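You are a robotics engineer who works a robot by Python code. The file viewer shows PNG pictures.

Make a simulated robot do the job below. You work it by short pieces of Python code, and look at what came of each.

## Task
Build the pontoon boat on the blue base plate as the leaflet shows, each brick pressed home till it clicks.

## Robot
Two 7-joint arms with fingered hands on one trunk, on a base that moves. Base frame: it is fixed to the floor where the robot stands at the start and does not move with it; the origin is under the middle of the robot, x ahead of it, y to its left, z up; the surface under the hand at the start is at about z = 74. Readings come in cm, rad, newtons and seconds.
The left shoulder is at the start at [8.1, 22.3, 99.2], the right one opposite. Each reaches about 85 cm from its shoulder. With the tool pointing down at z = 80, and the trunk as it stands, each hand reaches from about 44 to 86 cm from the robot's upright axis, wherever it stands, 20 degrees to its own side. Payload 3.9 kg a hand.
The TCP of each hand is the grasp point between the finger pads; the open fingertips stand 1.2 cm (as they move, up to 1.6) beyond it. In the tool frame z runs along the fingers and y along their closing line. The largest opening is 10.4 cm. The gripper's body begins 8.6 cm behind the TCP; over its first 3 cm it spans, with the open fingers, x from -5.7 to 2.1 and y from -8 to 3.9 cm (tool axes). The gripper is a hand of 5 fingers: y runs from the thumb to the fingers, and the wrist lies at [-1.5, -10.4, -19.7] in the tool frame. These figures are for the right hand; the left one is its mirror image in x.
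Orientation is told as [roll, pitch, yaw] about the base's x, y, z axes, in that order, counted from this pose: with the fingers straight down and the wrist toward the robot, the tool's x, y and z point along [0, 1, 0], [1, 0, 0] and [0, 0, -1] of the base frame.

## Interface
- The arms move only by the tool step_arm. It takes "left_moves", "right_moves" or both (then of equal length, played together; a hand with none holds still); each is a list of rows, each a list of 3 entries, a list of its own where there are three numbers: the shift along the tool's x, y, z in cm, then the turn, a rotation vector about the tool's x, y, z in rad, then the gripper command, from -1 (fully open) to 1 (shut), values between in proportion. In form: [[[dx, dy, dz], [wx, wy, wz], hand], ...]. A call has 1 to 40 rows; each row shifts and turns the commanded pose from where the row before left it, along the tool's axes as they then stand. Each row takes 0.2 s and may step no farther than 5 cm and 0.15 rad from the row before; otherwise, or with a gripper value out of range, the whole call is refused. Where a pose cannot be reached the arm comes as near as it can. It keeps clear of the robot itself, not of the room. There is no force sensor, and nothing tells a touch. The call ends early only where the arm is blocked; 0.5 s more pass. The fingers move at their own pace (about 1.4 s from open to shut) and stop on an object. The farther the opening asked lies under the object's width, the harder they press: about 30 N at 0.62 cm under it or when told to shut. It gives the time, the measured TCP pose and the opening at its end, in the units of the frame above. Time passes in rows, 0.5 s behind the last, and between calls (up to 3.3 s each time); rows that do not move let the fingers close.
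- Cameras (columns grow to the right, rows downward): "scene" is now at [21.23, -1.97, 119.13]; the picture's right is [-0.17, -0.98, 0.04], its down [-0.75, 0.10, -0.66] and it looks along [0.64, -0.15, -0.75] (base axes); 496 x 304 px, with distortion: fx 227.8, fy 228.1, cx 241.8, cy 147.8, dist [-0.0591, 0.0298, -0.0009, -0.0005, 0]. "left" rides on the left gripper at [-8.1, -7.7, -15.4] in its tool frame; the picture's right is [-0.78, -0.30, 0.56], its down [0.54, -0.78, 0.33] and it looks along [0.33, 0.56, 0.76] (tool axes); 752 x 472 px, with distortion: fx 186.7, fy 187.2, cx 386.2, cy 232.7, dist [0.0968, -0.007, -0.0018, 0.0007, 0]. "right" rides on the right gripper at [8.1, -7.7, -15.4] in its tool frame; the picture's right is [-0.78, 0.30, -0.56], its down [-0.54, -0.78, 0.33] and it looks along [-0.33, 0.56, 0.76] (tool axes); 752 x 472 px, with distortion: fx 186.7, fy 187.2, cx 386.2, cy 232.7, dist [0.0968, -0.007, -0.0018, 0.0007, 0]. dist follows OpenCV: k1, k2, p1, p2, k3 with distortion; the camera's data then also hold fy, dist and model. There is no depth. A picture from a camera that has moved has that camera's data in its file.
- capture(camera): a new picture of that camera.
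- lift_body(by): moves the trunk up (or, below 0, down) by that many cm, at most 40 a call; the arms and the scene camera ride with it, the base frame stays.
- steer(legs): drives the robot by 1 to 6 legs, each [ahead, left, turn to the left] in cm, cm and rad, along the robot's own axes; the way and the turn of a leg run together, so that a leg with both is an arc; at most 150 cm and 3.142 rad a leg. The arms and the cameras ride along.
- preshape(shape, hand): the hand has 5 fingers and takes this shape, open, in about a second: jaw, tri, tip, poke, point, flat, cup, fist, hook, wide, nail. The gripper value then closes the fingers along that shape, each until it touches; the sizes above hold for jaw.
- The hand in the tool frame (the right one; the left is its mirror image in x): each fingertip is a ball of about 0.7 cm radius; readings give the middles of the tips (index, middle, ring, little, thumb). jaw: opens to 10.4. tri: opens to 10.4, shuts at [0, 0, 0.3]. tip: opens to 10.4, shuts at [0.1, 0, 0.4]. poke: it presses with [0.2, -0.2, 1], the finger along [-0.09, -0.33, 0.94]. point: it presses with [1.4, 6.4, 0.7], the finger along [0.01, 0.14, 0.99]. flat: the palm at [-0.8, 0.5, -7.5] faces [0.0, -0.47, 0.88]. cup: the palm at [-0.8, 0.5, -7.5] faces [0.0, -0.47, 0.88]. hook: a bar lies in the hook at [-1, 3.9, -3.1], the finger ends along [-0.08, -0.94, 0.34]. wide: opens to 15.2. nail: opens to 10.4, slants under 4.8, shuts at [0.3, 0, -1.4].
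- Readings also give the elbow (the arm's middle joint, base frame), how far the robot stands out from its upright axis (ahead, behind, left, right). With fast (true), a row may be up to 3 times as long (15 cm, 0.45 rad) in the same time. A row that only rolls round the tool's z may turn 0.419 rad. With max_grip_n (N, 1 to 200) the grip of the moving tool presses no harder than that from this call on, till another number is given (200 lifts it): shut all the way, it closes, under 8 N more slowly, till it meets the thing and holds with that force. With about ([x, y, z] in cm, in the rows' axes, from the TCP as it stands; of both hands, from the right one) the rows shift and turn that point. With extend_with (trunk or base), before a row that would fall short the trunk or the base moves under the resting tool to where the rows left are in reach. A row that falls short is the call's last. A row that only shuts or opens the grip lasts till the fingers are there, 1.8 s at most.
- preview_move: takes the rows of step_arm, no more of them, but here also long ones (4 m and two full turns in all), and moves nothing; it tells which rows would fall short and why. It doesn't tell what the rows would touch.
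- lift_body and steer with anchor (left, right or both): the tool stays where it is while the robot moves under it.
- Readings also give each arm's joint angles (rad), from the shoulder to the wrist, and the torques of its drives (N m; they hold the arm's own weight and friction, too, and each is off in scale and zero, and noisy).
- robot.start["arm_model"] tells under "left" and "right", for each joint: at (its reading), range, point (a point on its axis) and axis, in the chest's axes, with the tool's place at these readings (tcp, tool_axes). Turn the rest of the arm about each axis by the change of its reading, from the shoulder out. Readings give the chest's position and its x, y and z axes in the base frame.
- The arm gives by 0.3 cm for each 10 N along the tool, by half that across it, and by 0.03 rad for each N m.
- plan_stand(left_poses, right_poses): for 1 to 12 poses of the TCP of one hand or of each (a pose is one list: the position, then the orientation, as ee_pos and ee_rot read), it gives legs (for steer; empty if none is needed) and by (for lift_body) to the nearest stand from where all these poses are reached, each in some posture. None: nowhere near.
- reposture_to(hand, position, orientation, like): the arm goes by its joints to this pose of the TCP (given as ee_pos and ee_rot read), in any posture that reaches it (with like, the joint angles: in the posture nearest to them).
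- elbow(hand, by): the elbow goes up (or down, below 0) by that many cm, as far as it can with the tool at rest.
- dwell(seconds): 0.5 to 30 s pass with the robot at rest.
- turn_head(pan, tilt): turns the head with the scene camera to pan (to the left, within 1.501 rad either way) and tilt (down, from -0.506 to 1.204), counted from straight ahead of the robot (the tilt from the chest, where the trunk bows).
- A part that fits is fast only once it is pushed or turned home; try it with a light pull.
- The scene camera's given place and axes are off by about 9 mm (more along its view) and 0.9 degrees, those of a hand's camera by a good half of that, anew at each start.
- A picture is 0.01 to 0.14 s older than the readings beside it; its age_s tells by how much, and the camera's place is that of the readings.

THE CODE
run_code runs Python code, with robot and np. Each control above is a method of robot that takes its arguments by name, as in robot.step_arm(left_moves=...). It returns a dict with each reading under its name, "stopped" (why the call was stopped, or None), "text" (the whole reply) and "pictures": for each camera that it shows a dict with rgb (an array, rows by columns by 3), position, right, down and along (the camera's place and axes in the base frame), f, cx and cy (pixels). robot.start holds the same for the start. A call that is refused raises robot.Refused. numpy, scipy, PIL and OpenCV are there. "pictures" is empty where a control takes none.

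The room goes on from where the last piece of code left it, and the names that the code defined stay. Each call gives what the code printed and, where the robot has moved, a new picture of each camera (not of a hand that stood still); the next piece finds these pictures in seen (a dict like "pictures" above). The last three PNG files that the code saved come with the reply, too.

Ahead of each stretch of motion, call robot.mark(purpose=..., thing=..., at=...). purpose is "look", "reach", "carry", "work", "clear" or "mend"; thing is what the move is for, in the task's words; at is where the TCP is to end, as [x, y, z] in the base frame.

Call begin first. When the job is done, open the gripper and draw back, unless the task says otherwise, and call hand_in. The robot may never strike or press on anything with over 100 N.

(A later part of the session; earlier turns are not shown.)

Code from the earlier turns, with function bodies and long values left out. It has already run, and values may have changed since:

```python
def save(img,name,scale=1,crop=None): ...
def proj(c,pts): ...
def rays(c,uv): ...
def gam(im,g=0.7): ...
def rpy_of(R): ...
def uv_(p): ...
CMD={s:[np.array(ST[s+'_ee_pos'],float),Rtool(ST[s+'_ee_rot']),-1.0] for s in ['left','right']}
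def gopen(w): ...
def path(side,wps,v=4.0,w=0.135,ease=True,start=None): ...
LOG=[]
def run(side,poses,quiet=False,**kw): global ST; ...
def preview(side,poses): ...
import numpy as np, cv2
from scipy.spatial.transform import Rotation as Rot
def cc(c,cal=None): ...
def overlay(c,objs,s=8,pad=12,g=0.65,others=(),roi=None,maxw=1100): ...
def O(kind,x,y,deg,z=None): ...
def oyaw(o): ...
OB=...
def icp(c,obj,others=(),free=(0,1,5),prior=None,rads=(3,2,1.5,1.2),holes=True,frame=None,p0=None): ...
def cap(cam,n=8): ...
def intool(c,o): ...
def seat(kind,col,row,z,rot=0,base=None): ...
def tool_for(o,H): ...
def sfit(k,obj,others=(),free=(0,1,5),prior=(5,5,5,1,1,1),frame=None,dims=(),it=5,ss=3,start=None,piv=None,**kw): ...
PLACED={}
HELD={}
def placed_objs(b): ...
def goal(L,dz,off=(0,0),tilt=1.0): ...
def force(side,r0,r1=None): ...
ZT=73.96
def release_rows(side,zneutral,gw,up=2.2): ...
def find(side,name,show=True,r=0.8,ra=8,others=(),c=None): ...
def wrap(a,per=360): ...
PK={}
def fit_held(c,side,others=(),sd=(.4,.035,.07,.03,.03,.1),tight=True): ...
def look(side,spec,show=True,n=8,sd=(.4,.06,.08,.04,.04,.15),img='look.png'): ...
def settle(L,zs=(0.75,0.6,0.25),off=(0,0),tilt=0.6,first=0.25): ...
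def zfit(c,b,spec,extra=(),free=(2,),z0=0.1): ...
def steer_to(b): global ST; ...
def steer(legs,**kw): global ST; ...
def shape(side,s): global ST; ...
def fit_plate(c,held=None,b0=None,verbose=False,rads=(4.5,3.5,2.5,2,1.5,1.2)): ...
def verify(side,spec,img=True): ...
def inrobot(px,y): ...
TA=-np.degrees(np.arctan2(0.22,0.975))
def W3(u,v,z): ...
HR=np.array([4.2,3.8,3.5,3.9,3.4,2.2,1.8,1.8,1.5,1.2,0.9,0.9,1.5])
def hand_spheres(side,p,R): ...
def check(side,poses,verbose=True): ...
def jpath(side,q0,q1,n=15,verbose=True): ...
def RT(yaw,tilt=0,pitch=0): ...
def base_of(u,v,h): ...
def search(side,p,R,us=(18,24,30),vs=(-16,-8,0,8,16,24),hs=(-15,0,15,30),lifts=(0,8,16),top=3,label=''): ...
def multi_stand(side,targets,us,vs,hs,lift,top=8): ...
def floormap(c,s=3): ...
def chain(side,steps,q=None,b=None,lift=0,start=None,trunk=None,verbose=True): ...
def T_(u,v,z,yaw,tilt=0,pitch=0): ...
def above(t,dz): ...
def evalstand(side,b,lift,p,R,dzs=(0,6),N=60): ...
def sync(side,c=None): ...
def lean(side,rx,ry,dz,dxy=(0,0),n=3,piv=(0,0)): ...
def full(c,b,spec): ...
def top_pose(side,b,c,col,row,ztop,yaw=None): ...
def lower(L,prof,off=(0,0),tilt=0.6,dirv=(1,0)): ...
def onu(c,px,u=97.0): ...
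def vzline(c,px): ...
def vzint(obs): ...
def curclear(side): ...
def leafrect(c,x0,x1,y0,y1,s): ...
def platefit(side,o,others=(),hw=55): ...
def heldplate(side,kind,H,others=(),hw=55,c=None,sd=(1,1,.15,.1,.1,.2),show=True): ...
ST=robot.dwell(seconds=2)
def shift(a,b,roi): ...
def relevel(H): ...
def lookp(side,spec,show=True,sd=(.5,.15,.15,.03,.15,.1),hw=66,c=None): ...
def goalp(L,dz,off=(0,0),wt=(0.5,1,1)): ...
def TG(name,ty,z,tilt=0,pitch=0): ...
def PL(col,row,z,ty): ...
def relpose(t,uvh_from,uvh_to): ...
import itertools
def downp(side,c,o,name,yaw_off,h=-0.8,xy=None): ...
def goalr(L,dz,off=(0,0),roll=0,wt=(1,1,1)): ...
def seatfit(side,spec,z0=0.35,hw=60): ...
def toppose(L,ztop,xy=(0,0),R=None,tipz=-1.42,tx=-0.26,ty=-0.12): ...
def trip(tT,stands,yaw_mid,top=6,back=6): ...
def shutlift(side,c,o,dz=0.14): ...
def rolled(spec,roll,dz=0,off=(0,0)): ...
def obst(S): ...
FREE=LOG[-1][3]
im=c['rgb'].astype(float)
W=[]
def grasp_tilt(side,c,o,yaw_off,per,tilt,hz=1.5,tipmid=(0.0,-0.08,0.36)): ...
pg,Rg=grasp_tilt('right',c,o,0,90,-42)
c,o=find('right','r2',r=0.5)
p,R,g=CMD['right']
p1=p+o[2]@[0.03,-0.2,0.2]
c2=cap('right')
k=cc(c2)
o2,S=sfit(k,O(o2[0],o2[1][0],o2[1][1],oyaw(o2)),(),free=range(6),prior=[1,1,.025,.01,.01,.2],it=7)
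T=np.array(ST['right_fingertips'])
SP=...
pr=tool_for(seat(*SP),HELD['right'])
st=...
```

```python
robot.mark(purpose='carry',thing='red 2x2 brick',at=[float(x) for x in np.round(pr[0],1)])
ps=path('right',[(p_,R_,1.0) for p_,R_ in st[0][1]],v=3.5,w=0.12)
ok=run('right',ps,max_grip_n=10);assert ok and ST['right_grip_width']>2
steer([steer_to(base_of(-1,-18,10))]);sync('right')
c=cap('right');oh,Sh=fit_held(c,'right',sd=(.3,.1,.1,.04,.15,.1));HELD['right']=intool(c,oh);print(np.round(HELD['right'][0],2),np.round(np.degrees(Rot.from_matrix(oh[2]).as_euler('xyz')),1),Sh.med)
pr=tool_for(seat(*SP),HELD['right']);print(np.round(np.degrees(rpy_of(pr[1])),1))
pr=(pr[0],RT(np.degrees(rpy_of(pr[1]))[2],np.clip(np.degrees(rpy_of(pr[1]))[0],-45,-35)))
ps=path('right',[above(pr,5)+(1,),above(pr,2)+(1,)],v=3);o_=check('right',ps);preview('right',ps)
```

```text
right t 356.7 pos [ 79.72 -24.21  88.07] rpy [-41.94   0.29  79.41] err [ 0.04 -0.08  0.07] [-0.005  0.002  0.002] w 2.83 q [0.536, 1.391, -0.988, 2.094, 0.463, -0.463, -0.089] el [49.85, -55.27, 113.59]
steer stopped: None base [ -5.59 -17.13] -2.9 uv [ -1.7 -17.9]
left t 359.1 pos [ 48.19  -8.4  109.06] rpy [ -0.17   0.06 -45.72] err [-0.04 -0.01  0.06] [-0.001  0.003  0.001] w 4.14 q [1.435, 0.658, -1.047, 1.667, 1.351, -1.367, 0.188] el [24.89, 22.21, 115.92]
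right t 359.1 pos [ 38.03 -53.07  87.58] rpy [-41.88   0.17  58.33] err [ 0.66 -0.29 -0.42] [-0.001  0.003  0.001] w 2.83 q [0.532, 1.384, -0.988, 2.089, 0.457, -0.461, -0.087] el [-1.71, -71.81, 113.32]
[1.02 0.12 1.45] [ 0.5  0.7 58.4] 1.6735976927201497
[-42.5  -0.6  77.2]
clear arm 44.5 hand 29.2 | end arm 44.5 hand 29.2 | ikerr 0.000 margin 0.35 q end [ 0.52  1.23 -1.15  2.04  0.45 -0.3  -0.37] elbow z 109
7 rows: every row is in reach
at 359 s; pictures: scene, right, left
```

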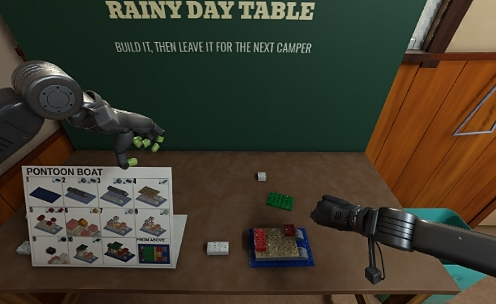

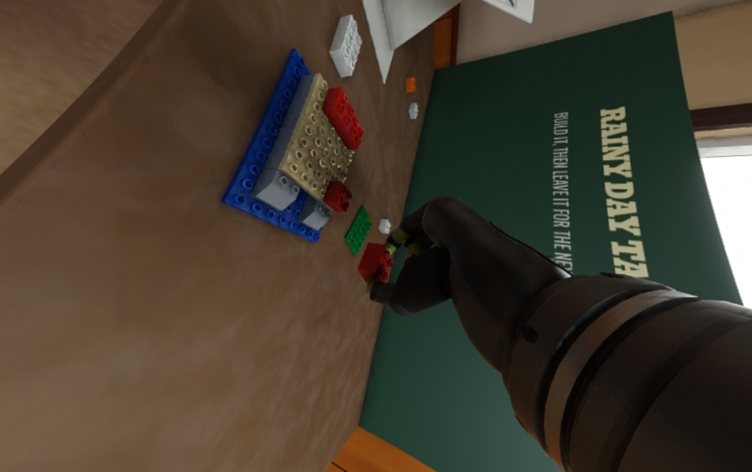

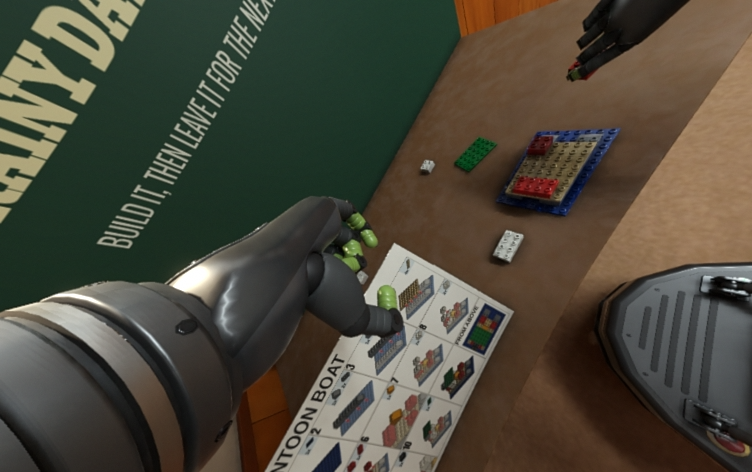

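```python
b,S=fit_plate(c,oh);print(np.round(b[1],2),oyaw(b));OB['base']=O('base',b[1][0],b[1][1],oyaw(b))
for n in ('r1','r24','t1','t3','t2','t4','gC','s1'): print(n,zfit(c,b,PLACED[n]))
pr=tool_for(seat(*SP),HELD['right']);pr=(pr[0],RT(np.degrees(rpy_of(pr[1]))[2],-42.3))
ps=path('right',[above(pr,5)+(1,),above(pr,2)+(1,)],v=3)
run('right',ps,max_grip_n=10);FREE=LOG[-1][3]
L=look('right',SP,sd=(.2,.06,.1,.03,.06,.06))
for n in ('r1','r24','t1','t3','t2','t4','gC','s1'): print(n,zfit(L['c'],L['b'],PLACED[n],extra=[L['o']]))
```

```text
[ 39.35 -41.24  74.09] -102.70135832081702
r1 (array([0.019]), np.float64(1.9))
r24 (array([0.036]), np.float64(2.1))
t1 (array([-0.016]), np.float64(3.4))
t3 (array([0.002]), np.float64(3.0))
t2 (array([0.009]), np.float64(3.4))
t4 (array([0.021]), np.float64(1.8))
gC (array([0.035]), np.float64(1.6))
s1 (array([0.018]), np.float64(1.5))
right t 361.0 pos [ 34.98 -43.69  81.19] rpy [-42.28   0.    77.35] err [-0.3   0.05  0.27] [0.    0.    0.003] w 2.83 q [0.51, 1.227, -1.14, 2.044, 0.457, -0.305, -0.379] el [0.56, -70.32, 108.55]
  plate fit rms 0.37 [-0.031 -0.034  0.136  0.     0.001  0.001]
offset [ 0.026 -0.286  2.196] deg [-0.44 -0.06 -0.28] | if centred z=2.10 [-0.09 -0.04] | in hand [1.03 0.13 1.46] med 2.0 | plate [ 39.32 -41.27  74.1 ] -102.65 2.7 | camTCP [ 34.97 -43.73  81.27] | tips [[-0.02, 1.99, 0.36], [-0.83, -0.24, -5.92], [0.01, -2.12, 0.25]]
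r1 (array([0.076]), np.float64(2.5))
r24 (array([-0.014]), np.float64(1.7))
t1 (array([0.023]), np.float64(3.5))
t3 (array([0.011]), np.float64(2.2))
t2 (array([0.028]), np.float64(2.6))
t4 (array([-0.009]), np.float64(1.3))
gC (array([0.589]), np.float64(2.6))
s1 (array([0.017]), np.float64(2.1))
at 361 s; pictures: scene, right, left, look.png
```

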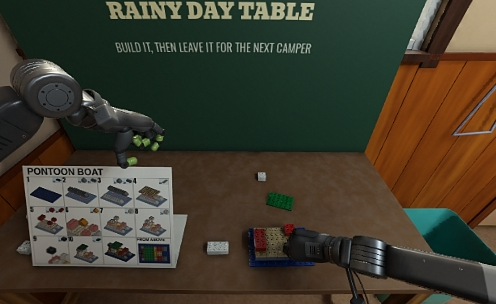

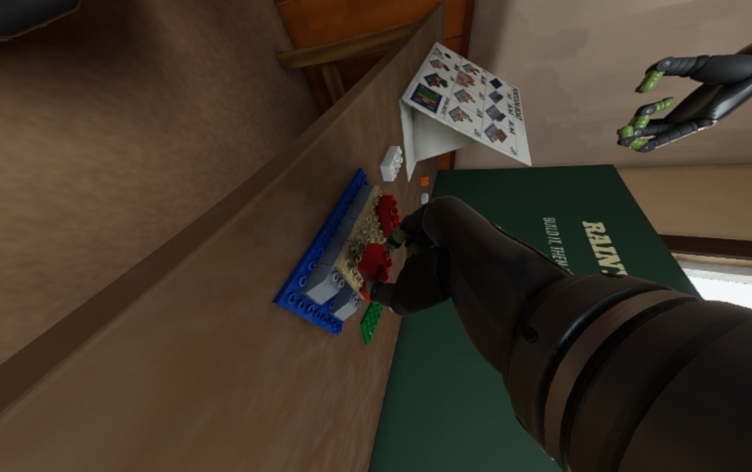

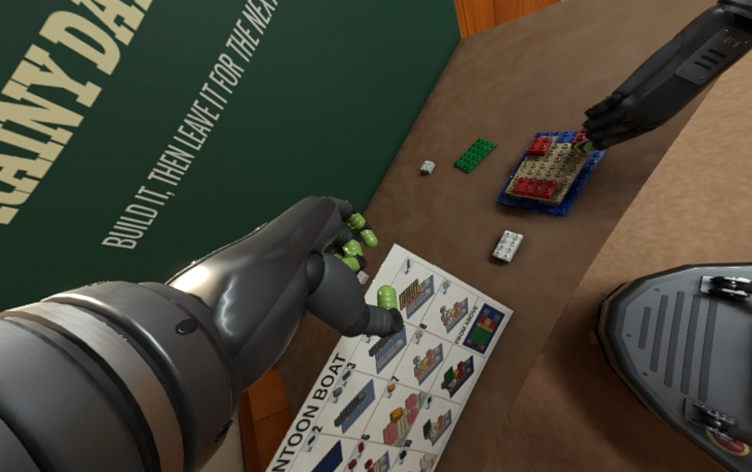

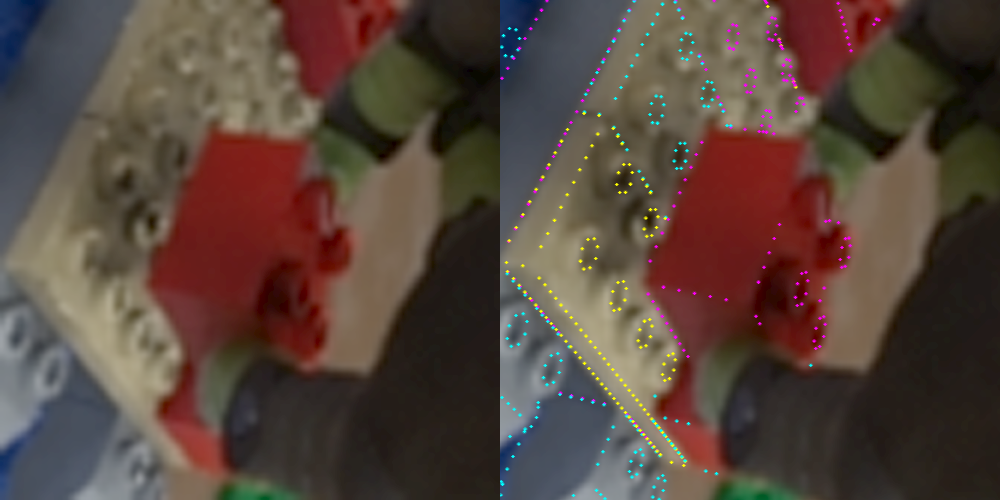

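```python
settle(L,zs=(1.4,0.9,0.7),first=0.3)
L=look('right',SP,sd=(.2,.06,.1,.03,.06,.06))
cl=cap('left');kl=cc(cl);bl,S=fit_plate(cl,L['o']);tg=seat(*SP,base=bl)
u=proj(kl,tg[1]+[0,0,1]);hw=25;roi=(int(u[0]-hw),int(u[1]-hw),int(u[0]+hw),int(u[1]+hw))
oo=(tg[0],tg[1]+bl[2]@L['d'],tg[2])
save(np.hstack([gam(cv2.resize(cl['rgb'][roi[1]:roi[3],roi[0]:roi[2]],(500,500),interpolation=cv2.INTER_CUBIC),.6),cv2.resize(overlay(kl,[oo]+placed_objs(bl),roi=roi,s=250/hw,g=.6),(500,500))]),'l.png')
```

```text
right t 362.2 pos [ 35.29 -43.86  79.74] rpy [-42.63   0.11  77.23] err [-0.27 -0.08  0.32] [-0.003 -0.001 -0.003] w 2.83 q [0.475, 1.194, -1.126, 2.0, 0.414, -0.283, -0.372] el [0.59, -69.62, 107.59]
offset [-0.033 -0.054  0.722] deg [ 0.13 -0.01 -0.25] | if centred z=0.71 [-0.05 -0.02] | in hand [1.03 0.12 1.45] med 2.1 | plate [ 39.42 -41.12  74.  ] -102.62 2.6 | camTCP [ 35.3  -43.58  79.68] | tips [[-0.02, 1.99, 0.36], [-0.83, -0.24, -5.92], [0.01, -2.12, 0.25]]
  plate fit rms 0.42 [-0.083 -0.085  0.098  0.002 -0.001  0.001]
at 362 s; pictures: scene, right, look.png, l.png
```

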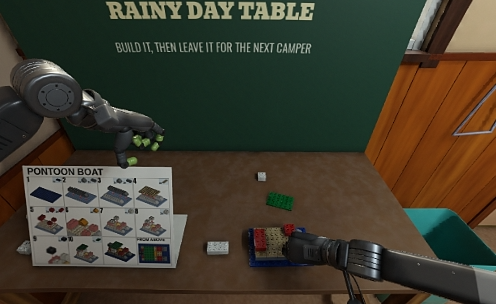

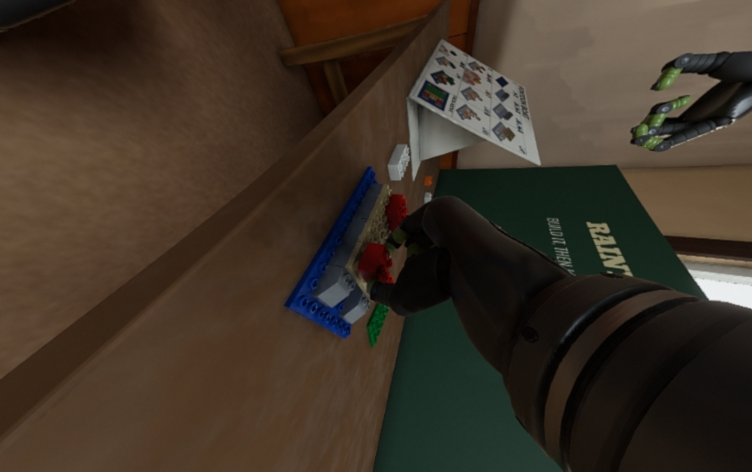

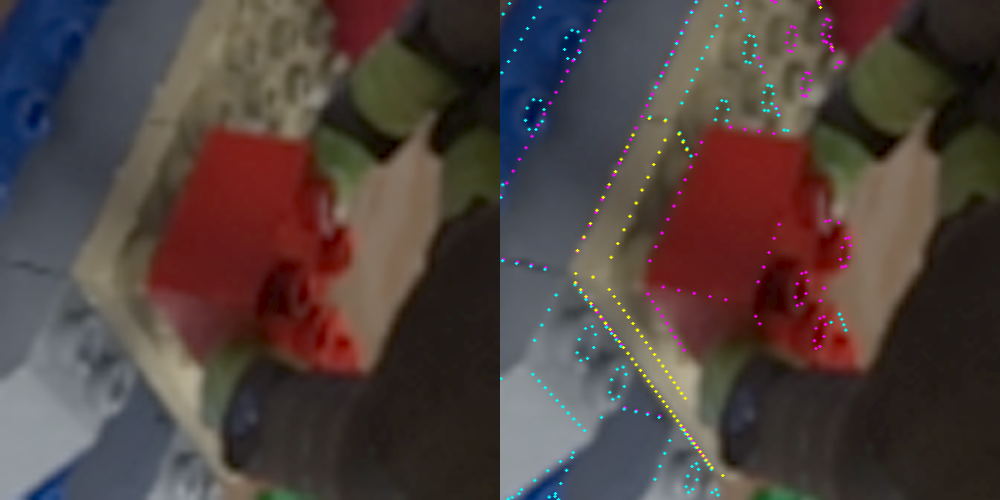

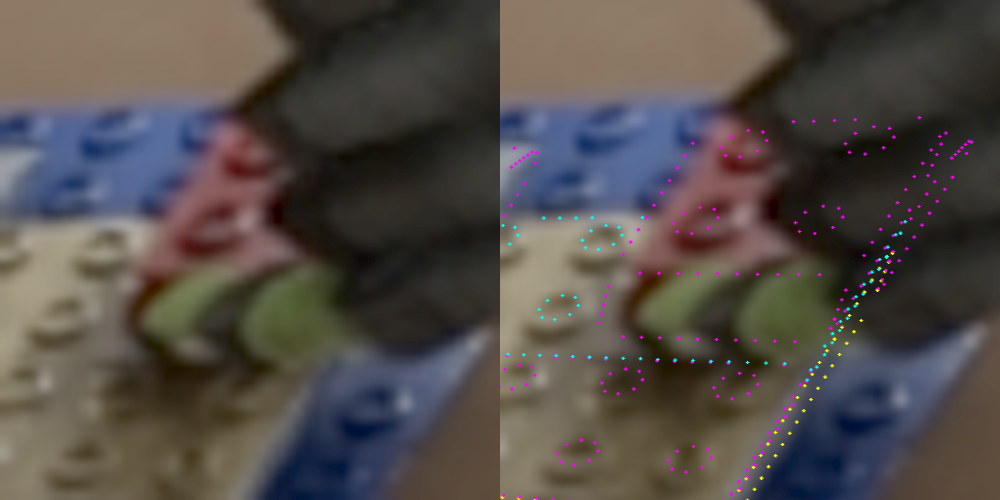

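```python
run('right',[goal(L,z,off=(0,0.1),tilt=0.6)+(1.0,) for z in (0.55,0.38,0.2)],max_grip_n=10)
print(force('right',FREE)[0])
L=look('right',SP,sd=(.2,.06,.1,.03,.06,.06))
```

```text
right t 363.2 pos [ 35.58 -43.77  79.26] rpy [-42.74  -0.11  77.75] err [-0.12  0.07  0.36] [ 0.    -0.005  0.001] w 2.89 q [0.494, 1.189, -1.15, 1.977, 0.433, -0.26, -0.393] el [0.7, -69.55, 107.5]
[-1.2 -0.5 -1.9]
  plate fit rms 0.37 [-0.052 -0.139  0.054  0.     0.001  0.   ]
offset [-0.015  0.226  0.33 ] deg [ 0.31 -0.02  0.55] | if centred z=0.40 [0.08 0.04] | in hand [0.98 0.13 1.45] med 1.7 | plate [ 39.37 -41.26  74.01] -102.62 2.7 | camTCP [ 35.48 -43.79  79.28] | tips [[-0.02, 1.99, 0.36], [-0.83, -0.24, -5.92], [0.01, -2.12, 0.25]]
at 363 s; pictures: scene, right, look.png
```

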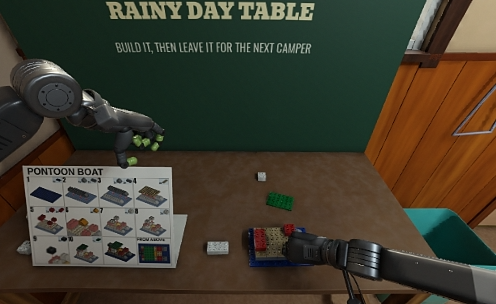

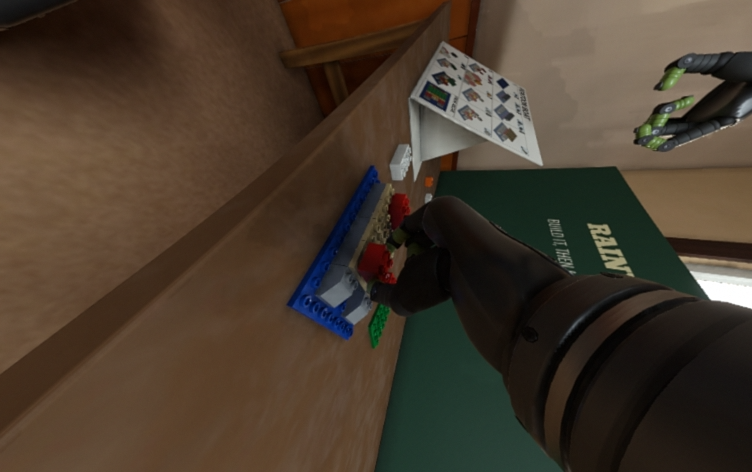

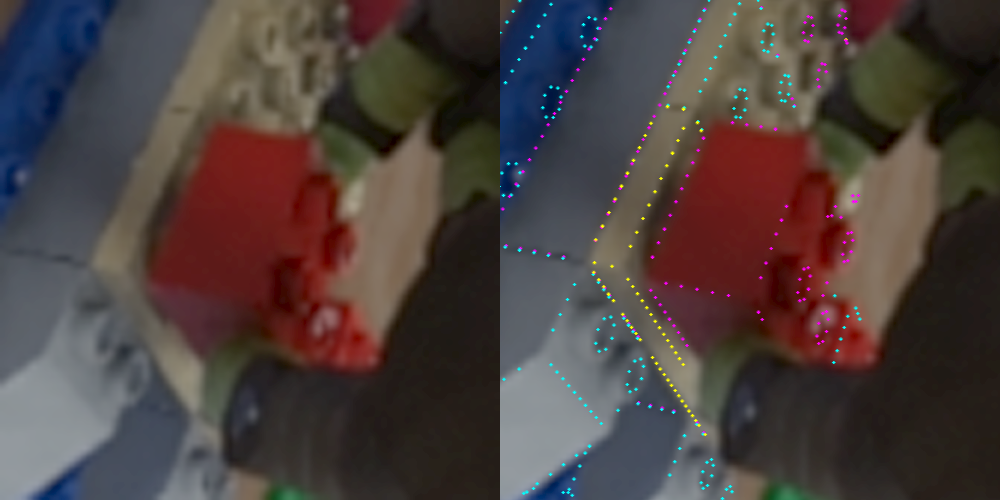

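```python
p,R,g=CMD['right'];B=L['b'][2]
run('right',[(p+B@[0,-0.1,0],R,1),(p+B@[0,-0.2,-0.04],R,1)],max_grip_n=10)
print(force('right',FREE)[0])
L=look('right',SP,sd=(.2,.06,.1,.03,.06,.06));print(zfit(L['c'],L['b'],SP,z0=0.35))
```

```text
right t 363.9 pos [ 35.4  -43.78  79.43] rpy [-42.8   -0.11  77.64] err [-0.11  0.02  0.57] [ 0.    -0.006 -0.001] w 2.9 q [0.478, 1.19, -1.138, 1.983, 0.421, -0.262, -0.386] el [0.42, -69.41, 107.28]
[-2.3 -0.9 -2.1]
  plate fit rms 0.39 [-0.17   0.013 -0.036 -0.     0.002 -0.001]
offset [0.007 0.15  0.346] deg [0.08 0.04 0.25] | if centred z=0.39 [0.06 0.03] | in hand [0.95 0.14 1.44] med 1.6 | plate [ 39.2  -41.25  73.92] -102.69 2.6 | camTCP [ 35.22 -43.78  79.18] | tips [[-0.02, 1.99, 0.36], [-0.83, -0.24, -5.92], [0.01, -2.12, 0.25]]
(array([0.422]), np.float64(1.8))
at 364 s; pictures: scene, look.png
```

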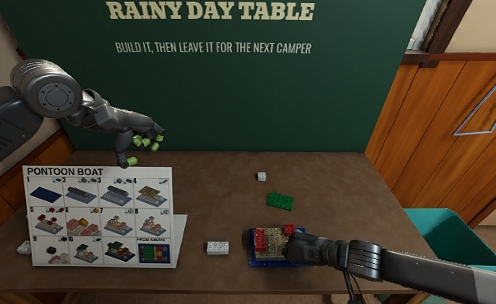

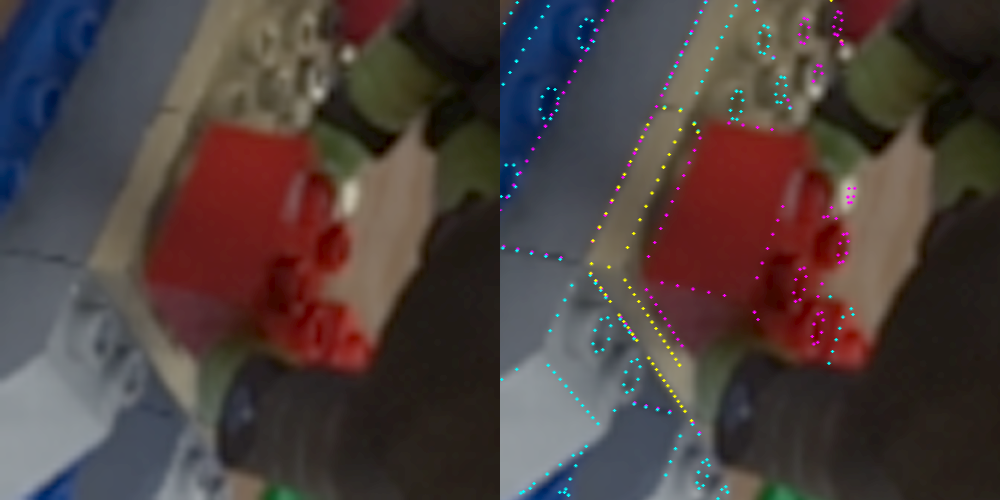

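```python
robot.mark(purpose='work',thing='red 2x2 brick',at=[float(x) for x in np.round(CMD['right'][0]-[0,0,0.3],1)])
p,R,g=CMD['right'];CMDn=p.copy()
run('right',[(p+B@[0,0.05,-z],R,1) for z in (0.1,0.5,0.9,1.3)],max_grip_n=200)
c,b,z=verify('right',SP);full(c,b,SP)
```

```text
right t 365.2 pos [ 35.54 -43.68  78.75] rpy [-43.26  -0.29  77.69] err [-0.02  0.13  1.19] [ 0.001 -0.014  0.   ] w 2.5 q [0.456, 1.173, -1.124, 1.958, 0.396, -0.246, -0.38] el [0.82, -69.28, 106.62]
  plate fit rms 0.37 [0.056 0.112 0.002 0.001 0.002 0.003]
F [  2.4   0.9 -17.2] z (array([0.029]), np.float64(1.8)) z,tilt (array([ 0.02 , -0.013, -0.013]), np.float64(1.8)) in hand [0.89 0.04 1.1 ] tips [[0.02, 1.98, 0.23], [-0.83, -0.24, -5.92], [-0.2, -1.93, 0.26]] plate [ 39.25 -41.14  73.96] -102.52
  free fit [ 0.021 -0.013  0.019] [-0.65 -0.86  0.03] corner z (LN,LF,RN,RF) [ 0.01 -0.02  0.06  0.02] cost 0.365
at 365 s; pictures: scene, right, look.png
```

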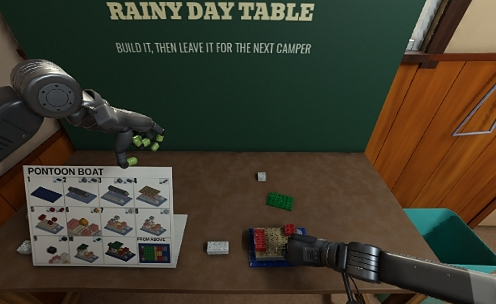

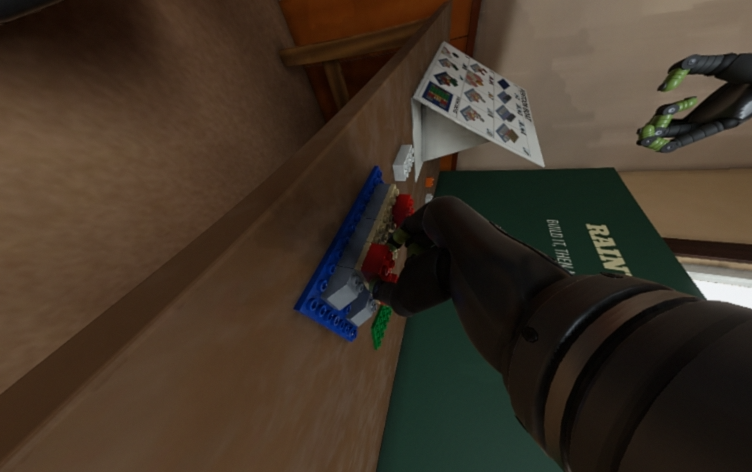

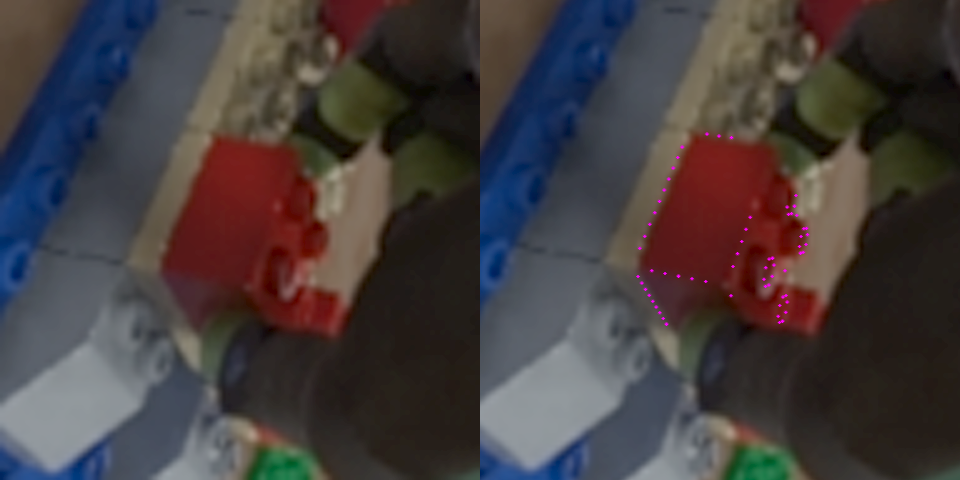

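```python
PLACED['r2']=SP;OB.pop('r2')
oy=OB['ye'];print(uv_(oy[1]),oyaw(oy)-TA)
def boxdist(S,o,h=2.36,a=1.6):
    q=(S-o[1])@o[2];d=np.abs(q-[0,0,h/2])-[a,a,h/2];return np.linalg.norm(np.maximum(d,0),axis=1)+np.minimum(d.max(1),0)
HP2=np.array([[-4.6,2.0,-7.0],[-4.6,-1.0,-9],[-4.4,-4,-12],[-4.0,-0.5,-6.0]]);HR2=np.array([1.3,1.4,1.5,1.0])
def tilted(side,o,yaw_off,tilt,pitch=0,pt=(0,0,1.5)):
    R=RT(oyaw(o)+yaw_off,tilt,pitch);return o[1]+o[2]@np.array(pt)-R@np.array([0,-0.08,0.36]),R
def hclear(side,t,names):
    S=np.r_[hand_spheres(side,*t),(HP2*[1 if side=='right' else -1,1,1])@t[1].T+t[0]];r_=np.r_[HR,HR2]
    d=obst(S[None])[0]-r_;i=d.argmin();s='env %.1f(#%d)'%(d[i],i)
    for n in names:
        d=boxdist(S,OB[n])-r_;s+=' %s %.1f(#%d)'%(n,d.min(),d.argmin())
    return s
for tilt in (-15,-20,-25,-30,-35,15,25):
    print(tilt,hclear('left',tilted('left',oy,90,tilt,pt=(-0.5,0,1.5)),['w3','w4','bk']))
print('w3 left');ow=OB['w3']
for yo in (0,-90,90):
  for tilt in (0,-10,-20,10): print(round(oyaw(ow)+yo-TA),tilt,hclear('left',tilted('left',ow,yo,tilt),['w4','bk']))
```

```text
[61.17461133 47.53181553] -88.1756405972242
-15 env -0.3(#5) w3 2.2(#12) w4 7.9(#8) bk 2.1(#9)
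-20 env 1.2(#5) w3 1.8(#12) w4 7.9(#8) bk 1.9(#9)
-25 env 2.7(#5) w3 1.4(#12) w4 7.9(#8) bk 1.8(#9)
-30 env 4.4(#5) w3 1.1(#12) w4 7.8(#8) bk 1.6(#9)
-35 env 4.7(#0) w3 0.6(#4) w4 7.8(#8) bk 1.4(#9)
15 env -1.7(#0) w3 3.8(#11) w4 8.2(#8) bk 2.2(#10)
25 env -2.9(#0) w3 3.8(#11) w4 8.2(#8) bk 2.2(#10)
w3 left
29 0 env 1.2(#6) w4 7.7(#8) bk 6.1(#9)
29 -10 env 2.4(#5) w4 7.7(#8) bk 6.4(#10)
29 -20 env 4.2(#13) w4 7.7(#8) bk 6.5(#10)
29 10 env 1.0(#6) w4 7.7(#8) bk 5.4(#9)
-61 0 env 0.5(#0) w4 11.4(#4) bk 4.7(#12)
-61 -10 env -1.1(#0) w4 11.5(#11) bk 4.2(#12)
-61 -20 env -2.7(#0) w4 11.6(#11) bk 3.7(#12)
-61 10 env 2.2(#0) w4 10.4(#4) bk 5.0(#10)
119 0 env 4.5(#0) w4 8.1(#12) bk 5.1(#11)
119 -10 env 1.8(#0) w4 7.1(#12) bk 5.1(#11)
119 -20 env -0.1(#0) w4 5.9(#13) bk 5.1(#11)
119 10 env 6.8(#9) w4 9.1(#12) bk 4.7(#8)
at 365 s; pictures: none, as the robot has not moved
```

```python
tY=tilted('left',oy,90,-27,pt=(-0.5,0,1.5));sY=seat('slope',5.5,3.5,2.56,0);pY=tilted('left',sY,90,-27,pt=(-0.5,0,1.5))
print(np.round(np.degrees(rpy_of(tY[1]))),np.round(np.degrees(rpy_of(pY[1]))))
r=multi_stand('left',[tY],(-2,3,8,14),(0,8,16,24),(-15,0,15,30),0,top=8)
r=multi_stand('left',[pY],(-14,-8,-2),(-50,-40,-30,-20),(-30,-15,0),0,top=8)
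```

```text
[-27.   0. -11.] [-27.   0. -13.]
(3, 0, -15) score 0.46 [(np.float64(7.0), np.float64(0.65), [0.5, 0.7, 0.7, 0.7, 0.9, -1.2, -0.7])]
(14, 0, -15) score 0.46 [(np.float64(7.0), np.float64(0.86), [-0.3, 0.8, 0.5, 1.2, 1.6, -1.0, -0.4])]
(8, 0, -15) score 0.46 [(np.float64(7.0), np.float64(0.94), [0.0, 0.9, 0.3, 1.0, 1.5, -1.0, -0.5])]
(14, 8, -15) score 0.46 [(np.float64(7.0), np.float64(0.82), [-0.1, 0.5, 0.7, 1.5, 1.1, -1.2, -0.3])]
(8, 8, -15) score 0.46 [(np.float64(7.0), np.float64(0.91), [0.0, 0.6, 0.5, 1.3, 1.2, -1.1, -0.3])]
(3, 8, -15) score 0.46 [(np.float64(7.0), np.float64(1.02), [0.2, 0.7, 0.3, 1.1, 1.3, -1.0, -0.3])]
(14, 16, -15) score 0.46 [(np.float64(7.0), np.float64(0.54), [0.1, 0.1, 0.8, 1.7, 0.7, -1.4, -0.3])]
(-2, 8, -15) score 0.46 [(np.float64(7.0), np.float64(0.74), [0.5, 0.9, -0.2, 0.8, 1.5, -0.8, -0.4])]
(-14, -50, -15) score 1.08 [(np.float64(20.3), np.float64(1.08), [0.4, 0.8, -0.4, 1.4, 1.0, -0.8, 0.5])]
(-14, -50, 0) score 1.07 [(np.float64(20.3), np.float64(1.07), [1.1, 0.7, -1.5, 1.1, 1.4, -0.4, 0.6])]
(-8, -50, 0) score 1.06 [(np.float64(20.3), np.float64(1.06), [0.7, 0.8, -1.0, 1.5, 1.0, -0.7, 0.7])]
(-14, -30, -15) score 1.05 [(np.float64(18.9), np.float64(1.05), [1.0, 0.7, -1.4, 1.4, 0.6, -0.7, 1.5])]
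(-14, -40, -15) score 1.05 [(np.float64(20.3), np.float64(1.05), [0.5, 0.7, -0.6, 1.5, 0.7, -0.8, 0.8])]
(-8, -40, 0) score 1.04 [(np.float64(19.9), np.float64(1.04), [1.0, 0.6, -1.5, 1.5, 0.7, -0.6, 1.3])]
(-14, -20, -30) score 1.01 [(np.float64(16.6), np.float64(1.01), [0.6, 0.6, -0.8, 1.5, 0.3, -0.9, 1.5])]
(-14, -40, 0) score 0.89 [(np.float64(20.3), np.float64(0.89), [1.2, 0.5, -1.7, 1.2, 1.0, -0.4, 1.1])]
at 365 s; pictures: none, as the robot has not moved
```

```python
sync('left');res=[]
u,v=uv_(tY[0])
for s in itertools.product((0,5,10,15),(0,5,10,15),(-15,-5,5)):
    st=[('base',s),('in',[T_(u-1,v+1,106,-5,-15),above(tY,14),above(tY,5),tY])]
    w,q=chain('left',st,verbose=False)
    if w[2]<0.02: res.append((min(w[0]/10,w[3]),s,np.round(w,2),np.round(q,2)))
res.sort(key=lambda r:-r[0])
for r_ in res[:8]: print(r_[1:])
```

```text
((10, 0, 5), array([6.96, 3.36, 0.  , 0.63]), array([ 0.77,  0.83, -0.81,  0.72,  1.95, -0.83, -0.57]))
((15, 0, 5), array([6.96, 3.36, 0.  , 0.63]), array([ 0.64,  1.02, -0.91,  1.01,  2.09, -0.7 , -0.53]))
((5, 5, 5), array([6.96, 3.36, 0.  , 0.58]), array([ 0.86,  0.67, -0.8 ,  0.62,  1.8 , -0.82, -0.5 ]))
((5, 5, -5), array([5.81, 3.36, 0.  , 0.63]), array([ 0.66,  0.99, -0.88,  0.9 ,  2.05, -0.65, -0.43]))
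((5, 0, -5), array([6.96, 3.36, 0.  , 0.57]), array([ 0.73,  0.93, -0.82,  0.61,  2.12, -0.82, -0.65]))
((10, 5, 5), array([5.64, 3.36, 0.  , 0.63]), array([ 0.71,  0.88, -0.88,  0.97,  1.86, -0.7 , -0.35]))
((0, 5, -15), array([6.59, 3.36, 0.  , 0.5 ]), array([ 0.62,  1.1 , -0.95,  0.77,  2.36, -0.63, -0.59]))
((10, 0, -5), array([6.96, 3.36, 0.  , 0.46]), array([ 0.61,  1.15, -1.01,  0.94,  2.4 , -0.63, -0.66]))
at 365 s; pictures: none, as the robot has not moved
```

```python
robot.mark(purpose='clear',thing='red 2x2 brick',at=[float(x) for x in np.round(W3(50,-44,99),1)])
rows=release_rows('right',78.45,4.6);p,R,g=rows[-1]
parkR=T_(50,-44,99,55)
ps=rows+path('right',[(p+[0,0,4.5],R,g),parkR+(g,)],start=rows[-1]);check('right',ps);run('right',ps)
c=cap('right');b,S=fit_plate(c,seat(*SP));OB['base']=O('base',b[1][0],b[1][1],oyaw(b));print(np.round(b[1],2),oyaw(b))
robot.mark(purpose='reach',thing='yellow slope',at=[float(x) for x in np.round(tY[0],1)])
steer([steer_to(base_of(11,1,5))]);sync('left');shape('left','tip')
g45=gopen(4.6)
ps=path('left',[T_(u-1,v+0.5,105,-5,-17)+(g45,),above(tY,13)+(g45,)]);o_=check('left',ps+path('left',[tY+(0,)],start=ps[-1]))
assert o_[:,:2].min()>2.5
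run('left',ps,max_grip_n=10);curclear('left')
c,o=find('left','ye')
for n in ('w3','bk','w4'):
    try: find('left',n,c=c,show=False)
    except Exception as e: print(n,e)
```

```text
clear arm 43.9 hand 29.0 | end arm 48.2 hand 38.6 | ikerr 0.000 margin 0.37 q end [ 1.16  1.3  -1.08  1.74  1.73 -1.07 -0.43] elbow z 116
right t 369.7 pos [ 38.91 -53.82  99.37] rpy [-0.17 -0.23 42.46] err [-0.2   0.13  0.37] [ 0.    -0.005  0.003] w 4.72 q [1.089, 1.3, -0.983, 1.766, 1.705, -1.084, -0.417] el [3.26, -70.93, 115.37]
[ 39.06 -41.19  74.01] -101.76765715496838
steer stopped: None base [10.9  -1.53] -7.7 uv [11.   0.9]
left t 372.1 pos [ 64.97   2.79 109.24] rpy [ -0.11   0.   -50.65] err [ 0.19  0.04 -0.21] [ 0.001  0.002 -0.002] w 4.14 q [1.435, 0.658, -1.047, 1.669, 1.351, -1.367, 0.19] el [45.07, 35.36, 116.24]
right t 372.1 pos [ 52.18 -41.76  99.35] rpy [ 0.   -0.06 37.36] err [-0.19  0.2   0.35] [ 0.001 -0.001 -0.002] w 4.72 q [1.091, 1.299, -0.983, 1.765, 1.705, -1.091, -0.414] el [15.55, -55.99, 115.34]
[[-0.01, 5.81, 0.18], [0.9, -0.29, -4.68], [2.51, -0.7, -5.54], [3.61, -0.83, -6.19], [-0.13, -5.82, 0.19]] 9.85
clear arm 6.9 hand 3.4 | end arm 7.0 hand 3.4 | ikerr 0.000 margin 0.64 q end [ 0.72  0.89 -0.84  0.85  1.97 -0.77 -0.51] elbow z 104
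left t 377.0 pos [70.38 33.53 88.73] rpy [-26.99  -0.06 -11.06] err [ 0.01 -0.02 -0.05] [ 0.    -0.001 -0.003] w 4.59 q [0.829, 1.107, -0.864, 1.19, 1.847, -0.859, -0.164] el [32.05, 46.97, 109.43]
now clear arm 6.8 hand 6.9
ye [70.33 32.53 73.96] -101.7 med 2.8 rms 0.27
w3 [70.08 40.08 73.97] 15.7 med 2.0 rms 0.28
bk [78.16 33.71 73.96] 19.9 med 0.7 rms 0.23
w4 [56.34 35.82 73.96] -20.0 med 2.9 rms 0.21
at 377 s; pictures: scene, right, left, find.png
```

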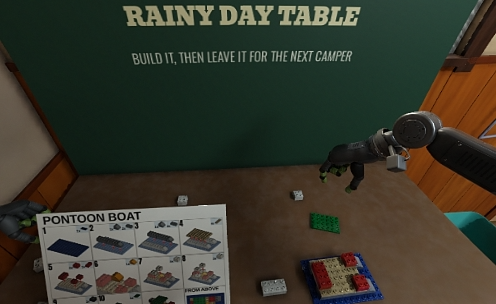

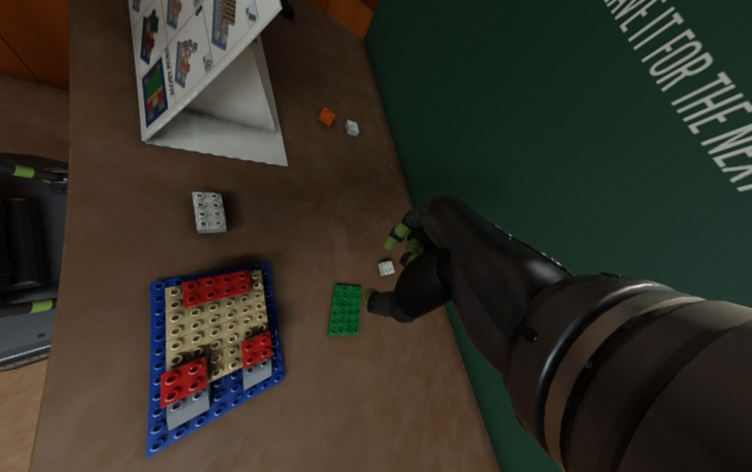

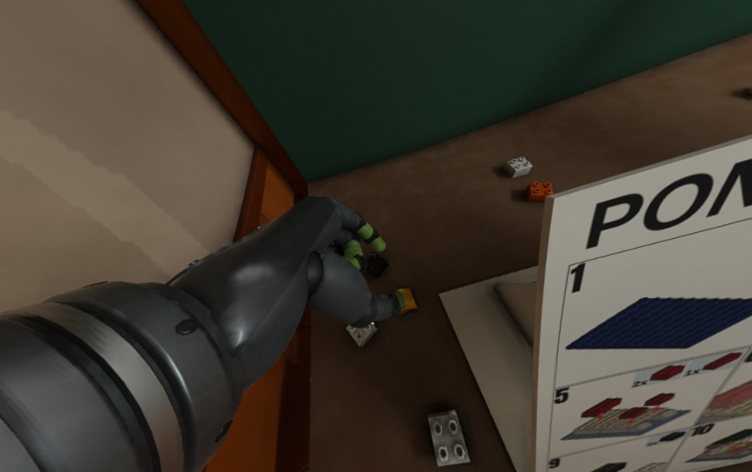

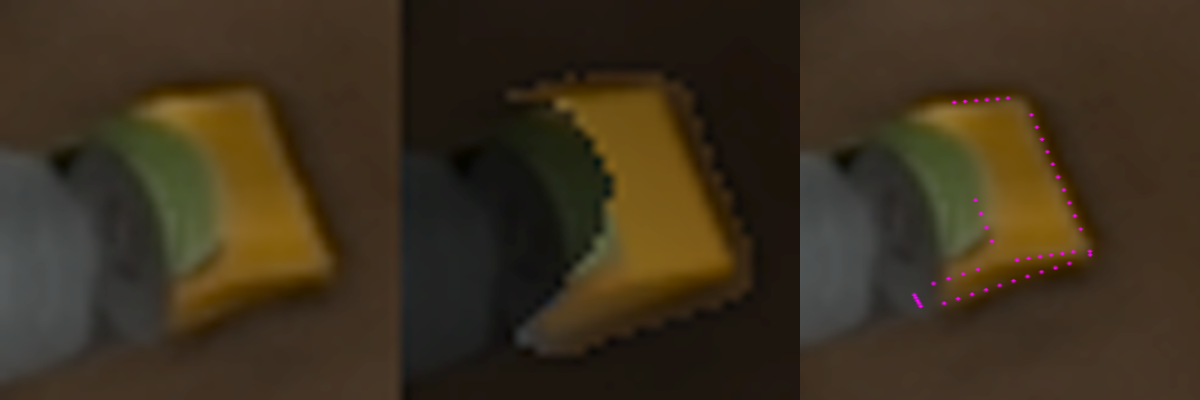

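```python
k=cc(c);print([np.round(proj(k,W3(u_,42.3,z_))) for u_,z_ in ((56,100.6),(52,93.6),(48,86.7),(60.7,74))])
def grasp_t(side,c,o,yaw_off,per,tilt,pt=(0,0,1.5),tipmid=(0.0,-0.08,0.36)):
    cy=np.degrees(rpy_of(c['tR']))[2];my=np.degrees(rpy_of(CMD[side][1]))[2]
    dy=wrap(oyaw(o)+yaw_off-cy,per);Rg=RT(my+dy,tilt)
    return CMD[side][0]+(o[1]+o[2]@np.array(pt)-Rg@np.array(tipmid))-c['tp'],Rg
pg,Rg=grasp_t('left',c,o,90,360,-26,pt=(-0.5,0,1.45));print(hclear('left',(pg,Rg),['w3','w4','bk']))
run('left',path('left',[(pg+[0,0,3.6],Rg,g45)],v=3));FREE=LOG[-1][3];curclear('left')
c,o=find('left','ye',r=0.6);print('tips in brick',np.round((c['tp']+c['tips']@c['tR'].T-o[1])@o[2],2)[[0,4]].tolist())
```

```text
[array([550., 214.]), array([537., 367.]), array([536., 446.]), array([434., 296.])]
env 2.8(#5) w3 1.3(#12) w4 7.8(#8) bk 1.9(#9)
left t 378.4 pos [70.37 33.1  79.22] rpy [-26.07  -0.11 -11.29] err [-0.04 -0.11 -0.12] [-0.002 -0.002  0.002] w 4.59 q [0.738, 0.965, -0.876, 0.991, 1.911, -0.761, -0.38] el [33.16, 44.42, 105.25]
now clear arm 7.5 hand 2.8
ye [70.08 32.51 73.96] -100.8 med 1.5 rms 0.24
tips in brick [[-0.43, 3.15, 4.96], [-0.57, -2.89, 5.05]]
at 378 s; pictures: scene, left, find.png
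```

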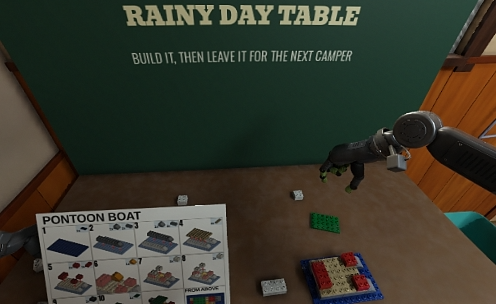

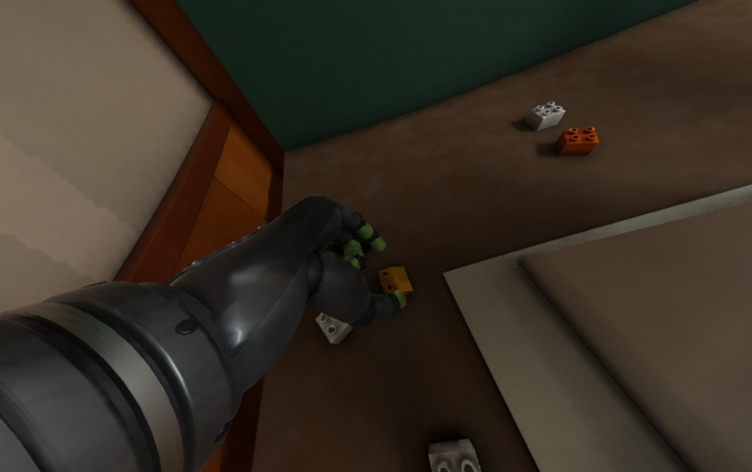

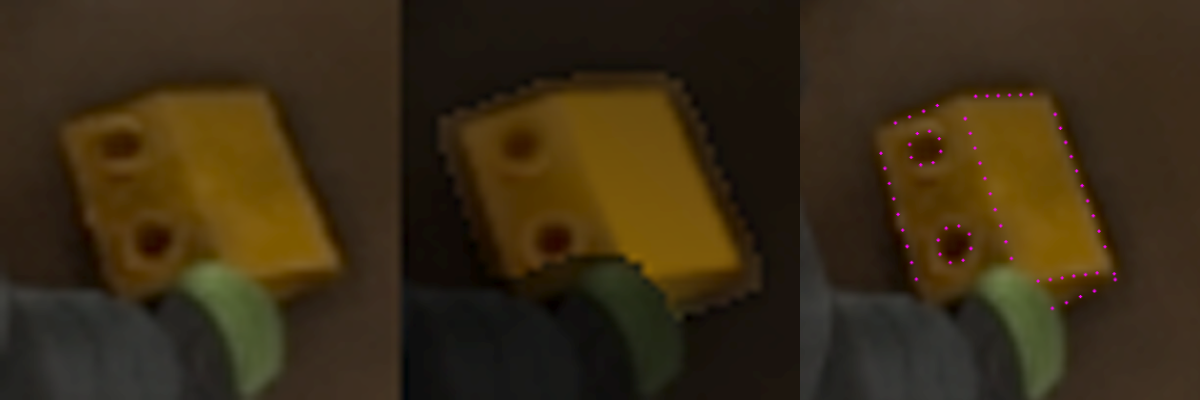

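```python
pg,Rg=grasp_t('left',c,o,90,360,-26,pt=(-0.5,0,1.5))
ps=path('left',[(pg+[0,0,1.8],Rg,g45),(pg,Rg,g45)],v=2.0)
run('left',ps+[(pg,Rg,1.0)],max_grip_n=10)
def closefit(side,o,kind,others=()):
    c2=cap(side);k=cc(c2);o2,m=icp(k,o,others,rads=(3,2,1.5,1.2))
    o2,S=sfit(k,O(o2[0],o2[1][0],o2[1][1],oyaw(o2)),others,free=range(6),prior=[1,1,.08,.01,.01,.2],it=8);HELD[side]=intool(c2,o2);T=np.array(ST[side+'_fingertips'])
    PK[side]=dict(H=HELD[side],tips=T,c=c2,kind=kind,fing=[0])
    print(np.round(HELD[side][0],2),np.round(o2[1],2),round(oyaw(o2),1),'tips in brick',np.round((c2['tp']+T@c2['tR'].T-o2[1])@o2[2],2)[[0,4]].tolist(),ST[side+'_grip_width'],'med',round(S.med,1))
    u=proj(k,o2[1]+[0,0,1]);hw=40;roi=(int(u[0]-hw),int(u[1]-hw),int(u[0]+hw),int(u[1]+hw))
    save(np.hstack([gam(cv2.resize(c2['rgb'][roi[1]:roi[3],roi[0]:roi[2]],(400,400),interpolation=cv2.INTER_CUBIC),.55),cv2.resize(overlay(k,[o2],roi=roi,s=400/2/hw,g=.55),(400,400))]),'held.png')
    return o2
o2=closefit('left',o,'slope');print(force('left',FREE)[0])
SP=('slope',5.5,3.5,2.56,0);pY=tool_for(seat(*SP),HELD['left']);print(np.round(np.degrees(rpy_of(pY[1])),1))
cur=(pg,Rg);res=[]
for s in itertools.product((-14,-9,-4),(-38,-30,-22),(-25,-15,-5)):
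    st=[('up',[above(cur,12),T_(u-1,v-1,104,-2,-26),T_(u,v-8,108,-10,-26)]),('base',s),('pl',[T_(46,-22,94,-2,-26),above(pY,7),pY])]
    w,q=chain('left',st,verbose=False)
    if w[2]<0.02: res.append((min(w[0]/10,w[3]),s,np.round(w,2),np.round(q,2)))
res.sort(key=lambda r:-r[0])
for r_ in res[:8]: print(r_[1:])
```

```text
left t 381.1 pos [70.35 33.09 75.94] rpy [-26.13   0.11 -10.71] err [ 0.04 -0.19  0.03] [-0.002  0.002  0.004] w 2.72 q [0.705, 0.895, -0.846, 0.885, 1.932, -0.747, -0.475] el [33.68, 43.06, 103.17]
[ 0.27 -0.06  2.01] [70.03 32.5  73.95] -101.6 tips in brick [[-0.39, 2.01, 1.59], [-0.43, -1.97, 1.61]] 2.72 med 2.1
[ 0.3 -0.9 -0.1]
[-26.2   0.2 -11. ]
((-14, -30, -15), array([6.26, 2.81, 0.  , 0.74]), array([ 0.87,  0.62, -1.17,  1.43,  0.53, -0.78,  1.41]))
((-14, -22, -15), array([6.26, 2.81, 0.  , 0.74]), array([ 0.93,  0.42, -1.23,  1.29,  0.46, -0.83,  1.49]))
((-9, -38, -5), array([6.26, 2.81, 0.  , 0.7 ]), array([ 0.82,  0.65, -1.17,  1.54,  0.59, -0.76,  1.27]))
((-9, -30, -5), array([6.26, 2.81, 0.  , 0.69]), array([ 0.88,  0.47, -1.23,  1.47,  0.47, -0.84,  1.4 ]))
((-9, -22, -5), array([6.26, 2.81, 0.  , 0.66]), array([ 0.93,  0.26, -1.3 ,  1.32,  0.41, -0.87,  1.49]))
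((-14, -38, -15), array([6.25, 2.81, 0.  , 0.74]), array([ 0.8 ,  0.81, -1.12,  1.5 ,  0.64, -0.69,  1.3 ]))
((-14, -22, -25), array([6.24, 2.81, 0.  , 0.64]), array([ 0.85,  0.65, -1.17,  1.48,  0.4 , -0.88,  1.63]))
((-14, -30, -5), array([6.23, 2.81, 0.  , 0.74]), array([ 0.95,  0.38, -1.23,  1.23,  0.61, -0.74,  1.25]))
at 381 s; pictures: scene, left, held.png
```

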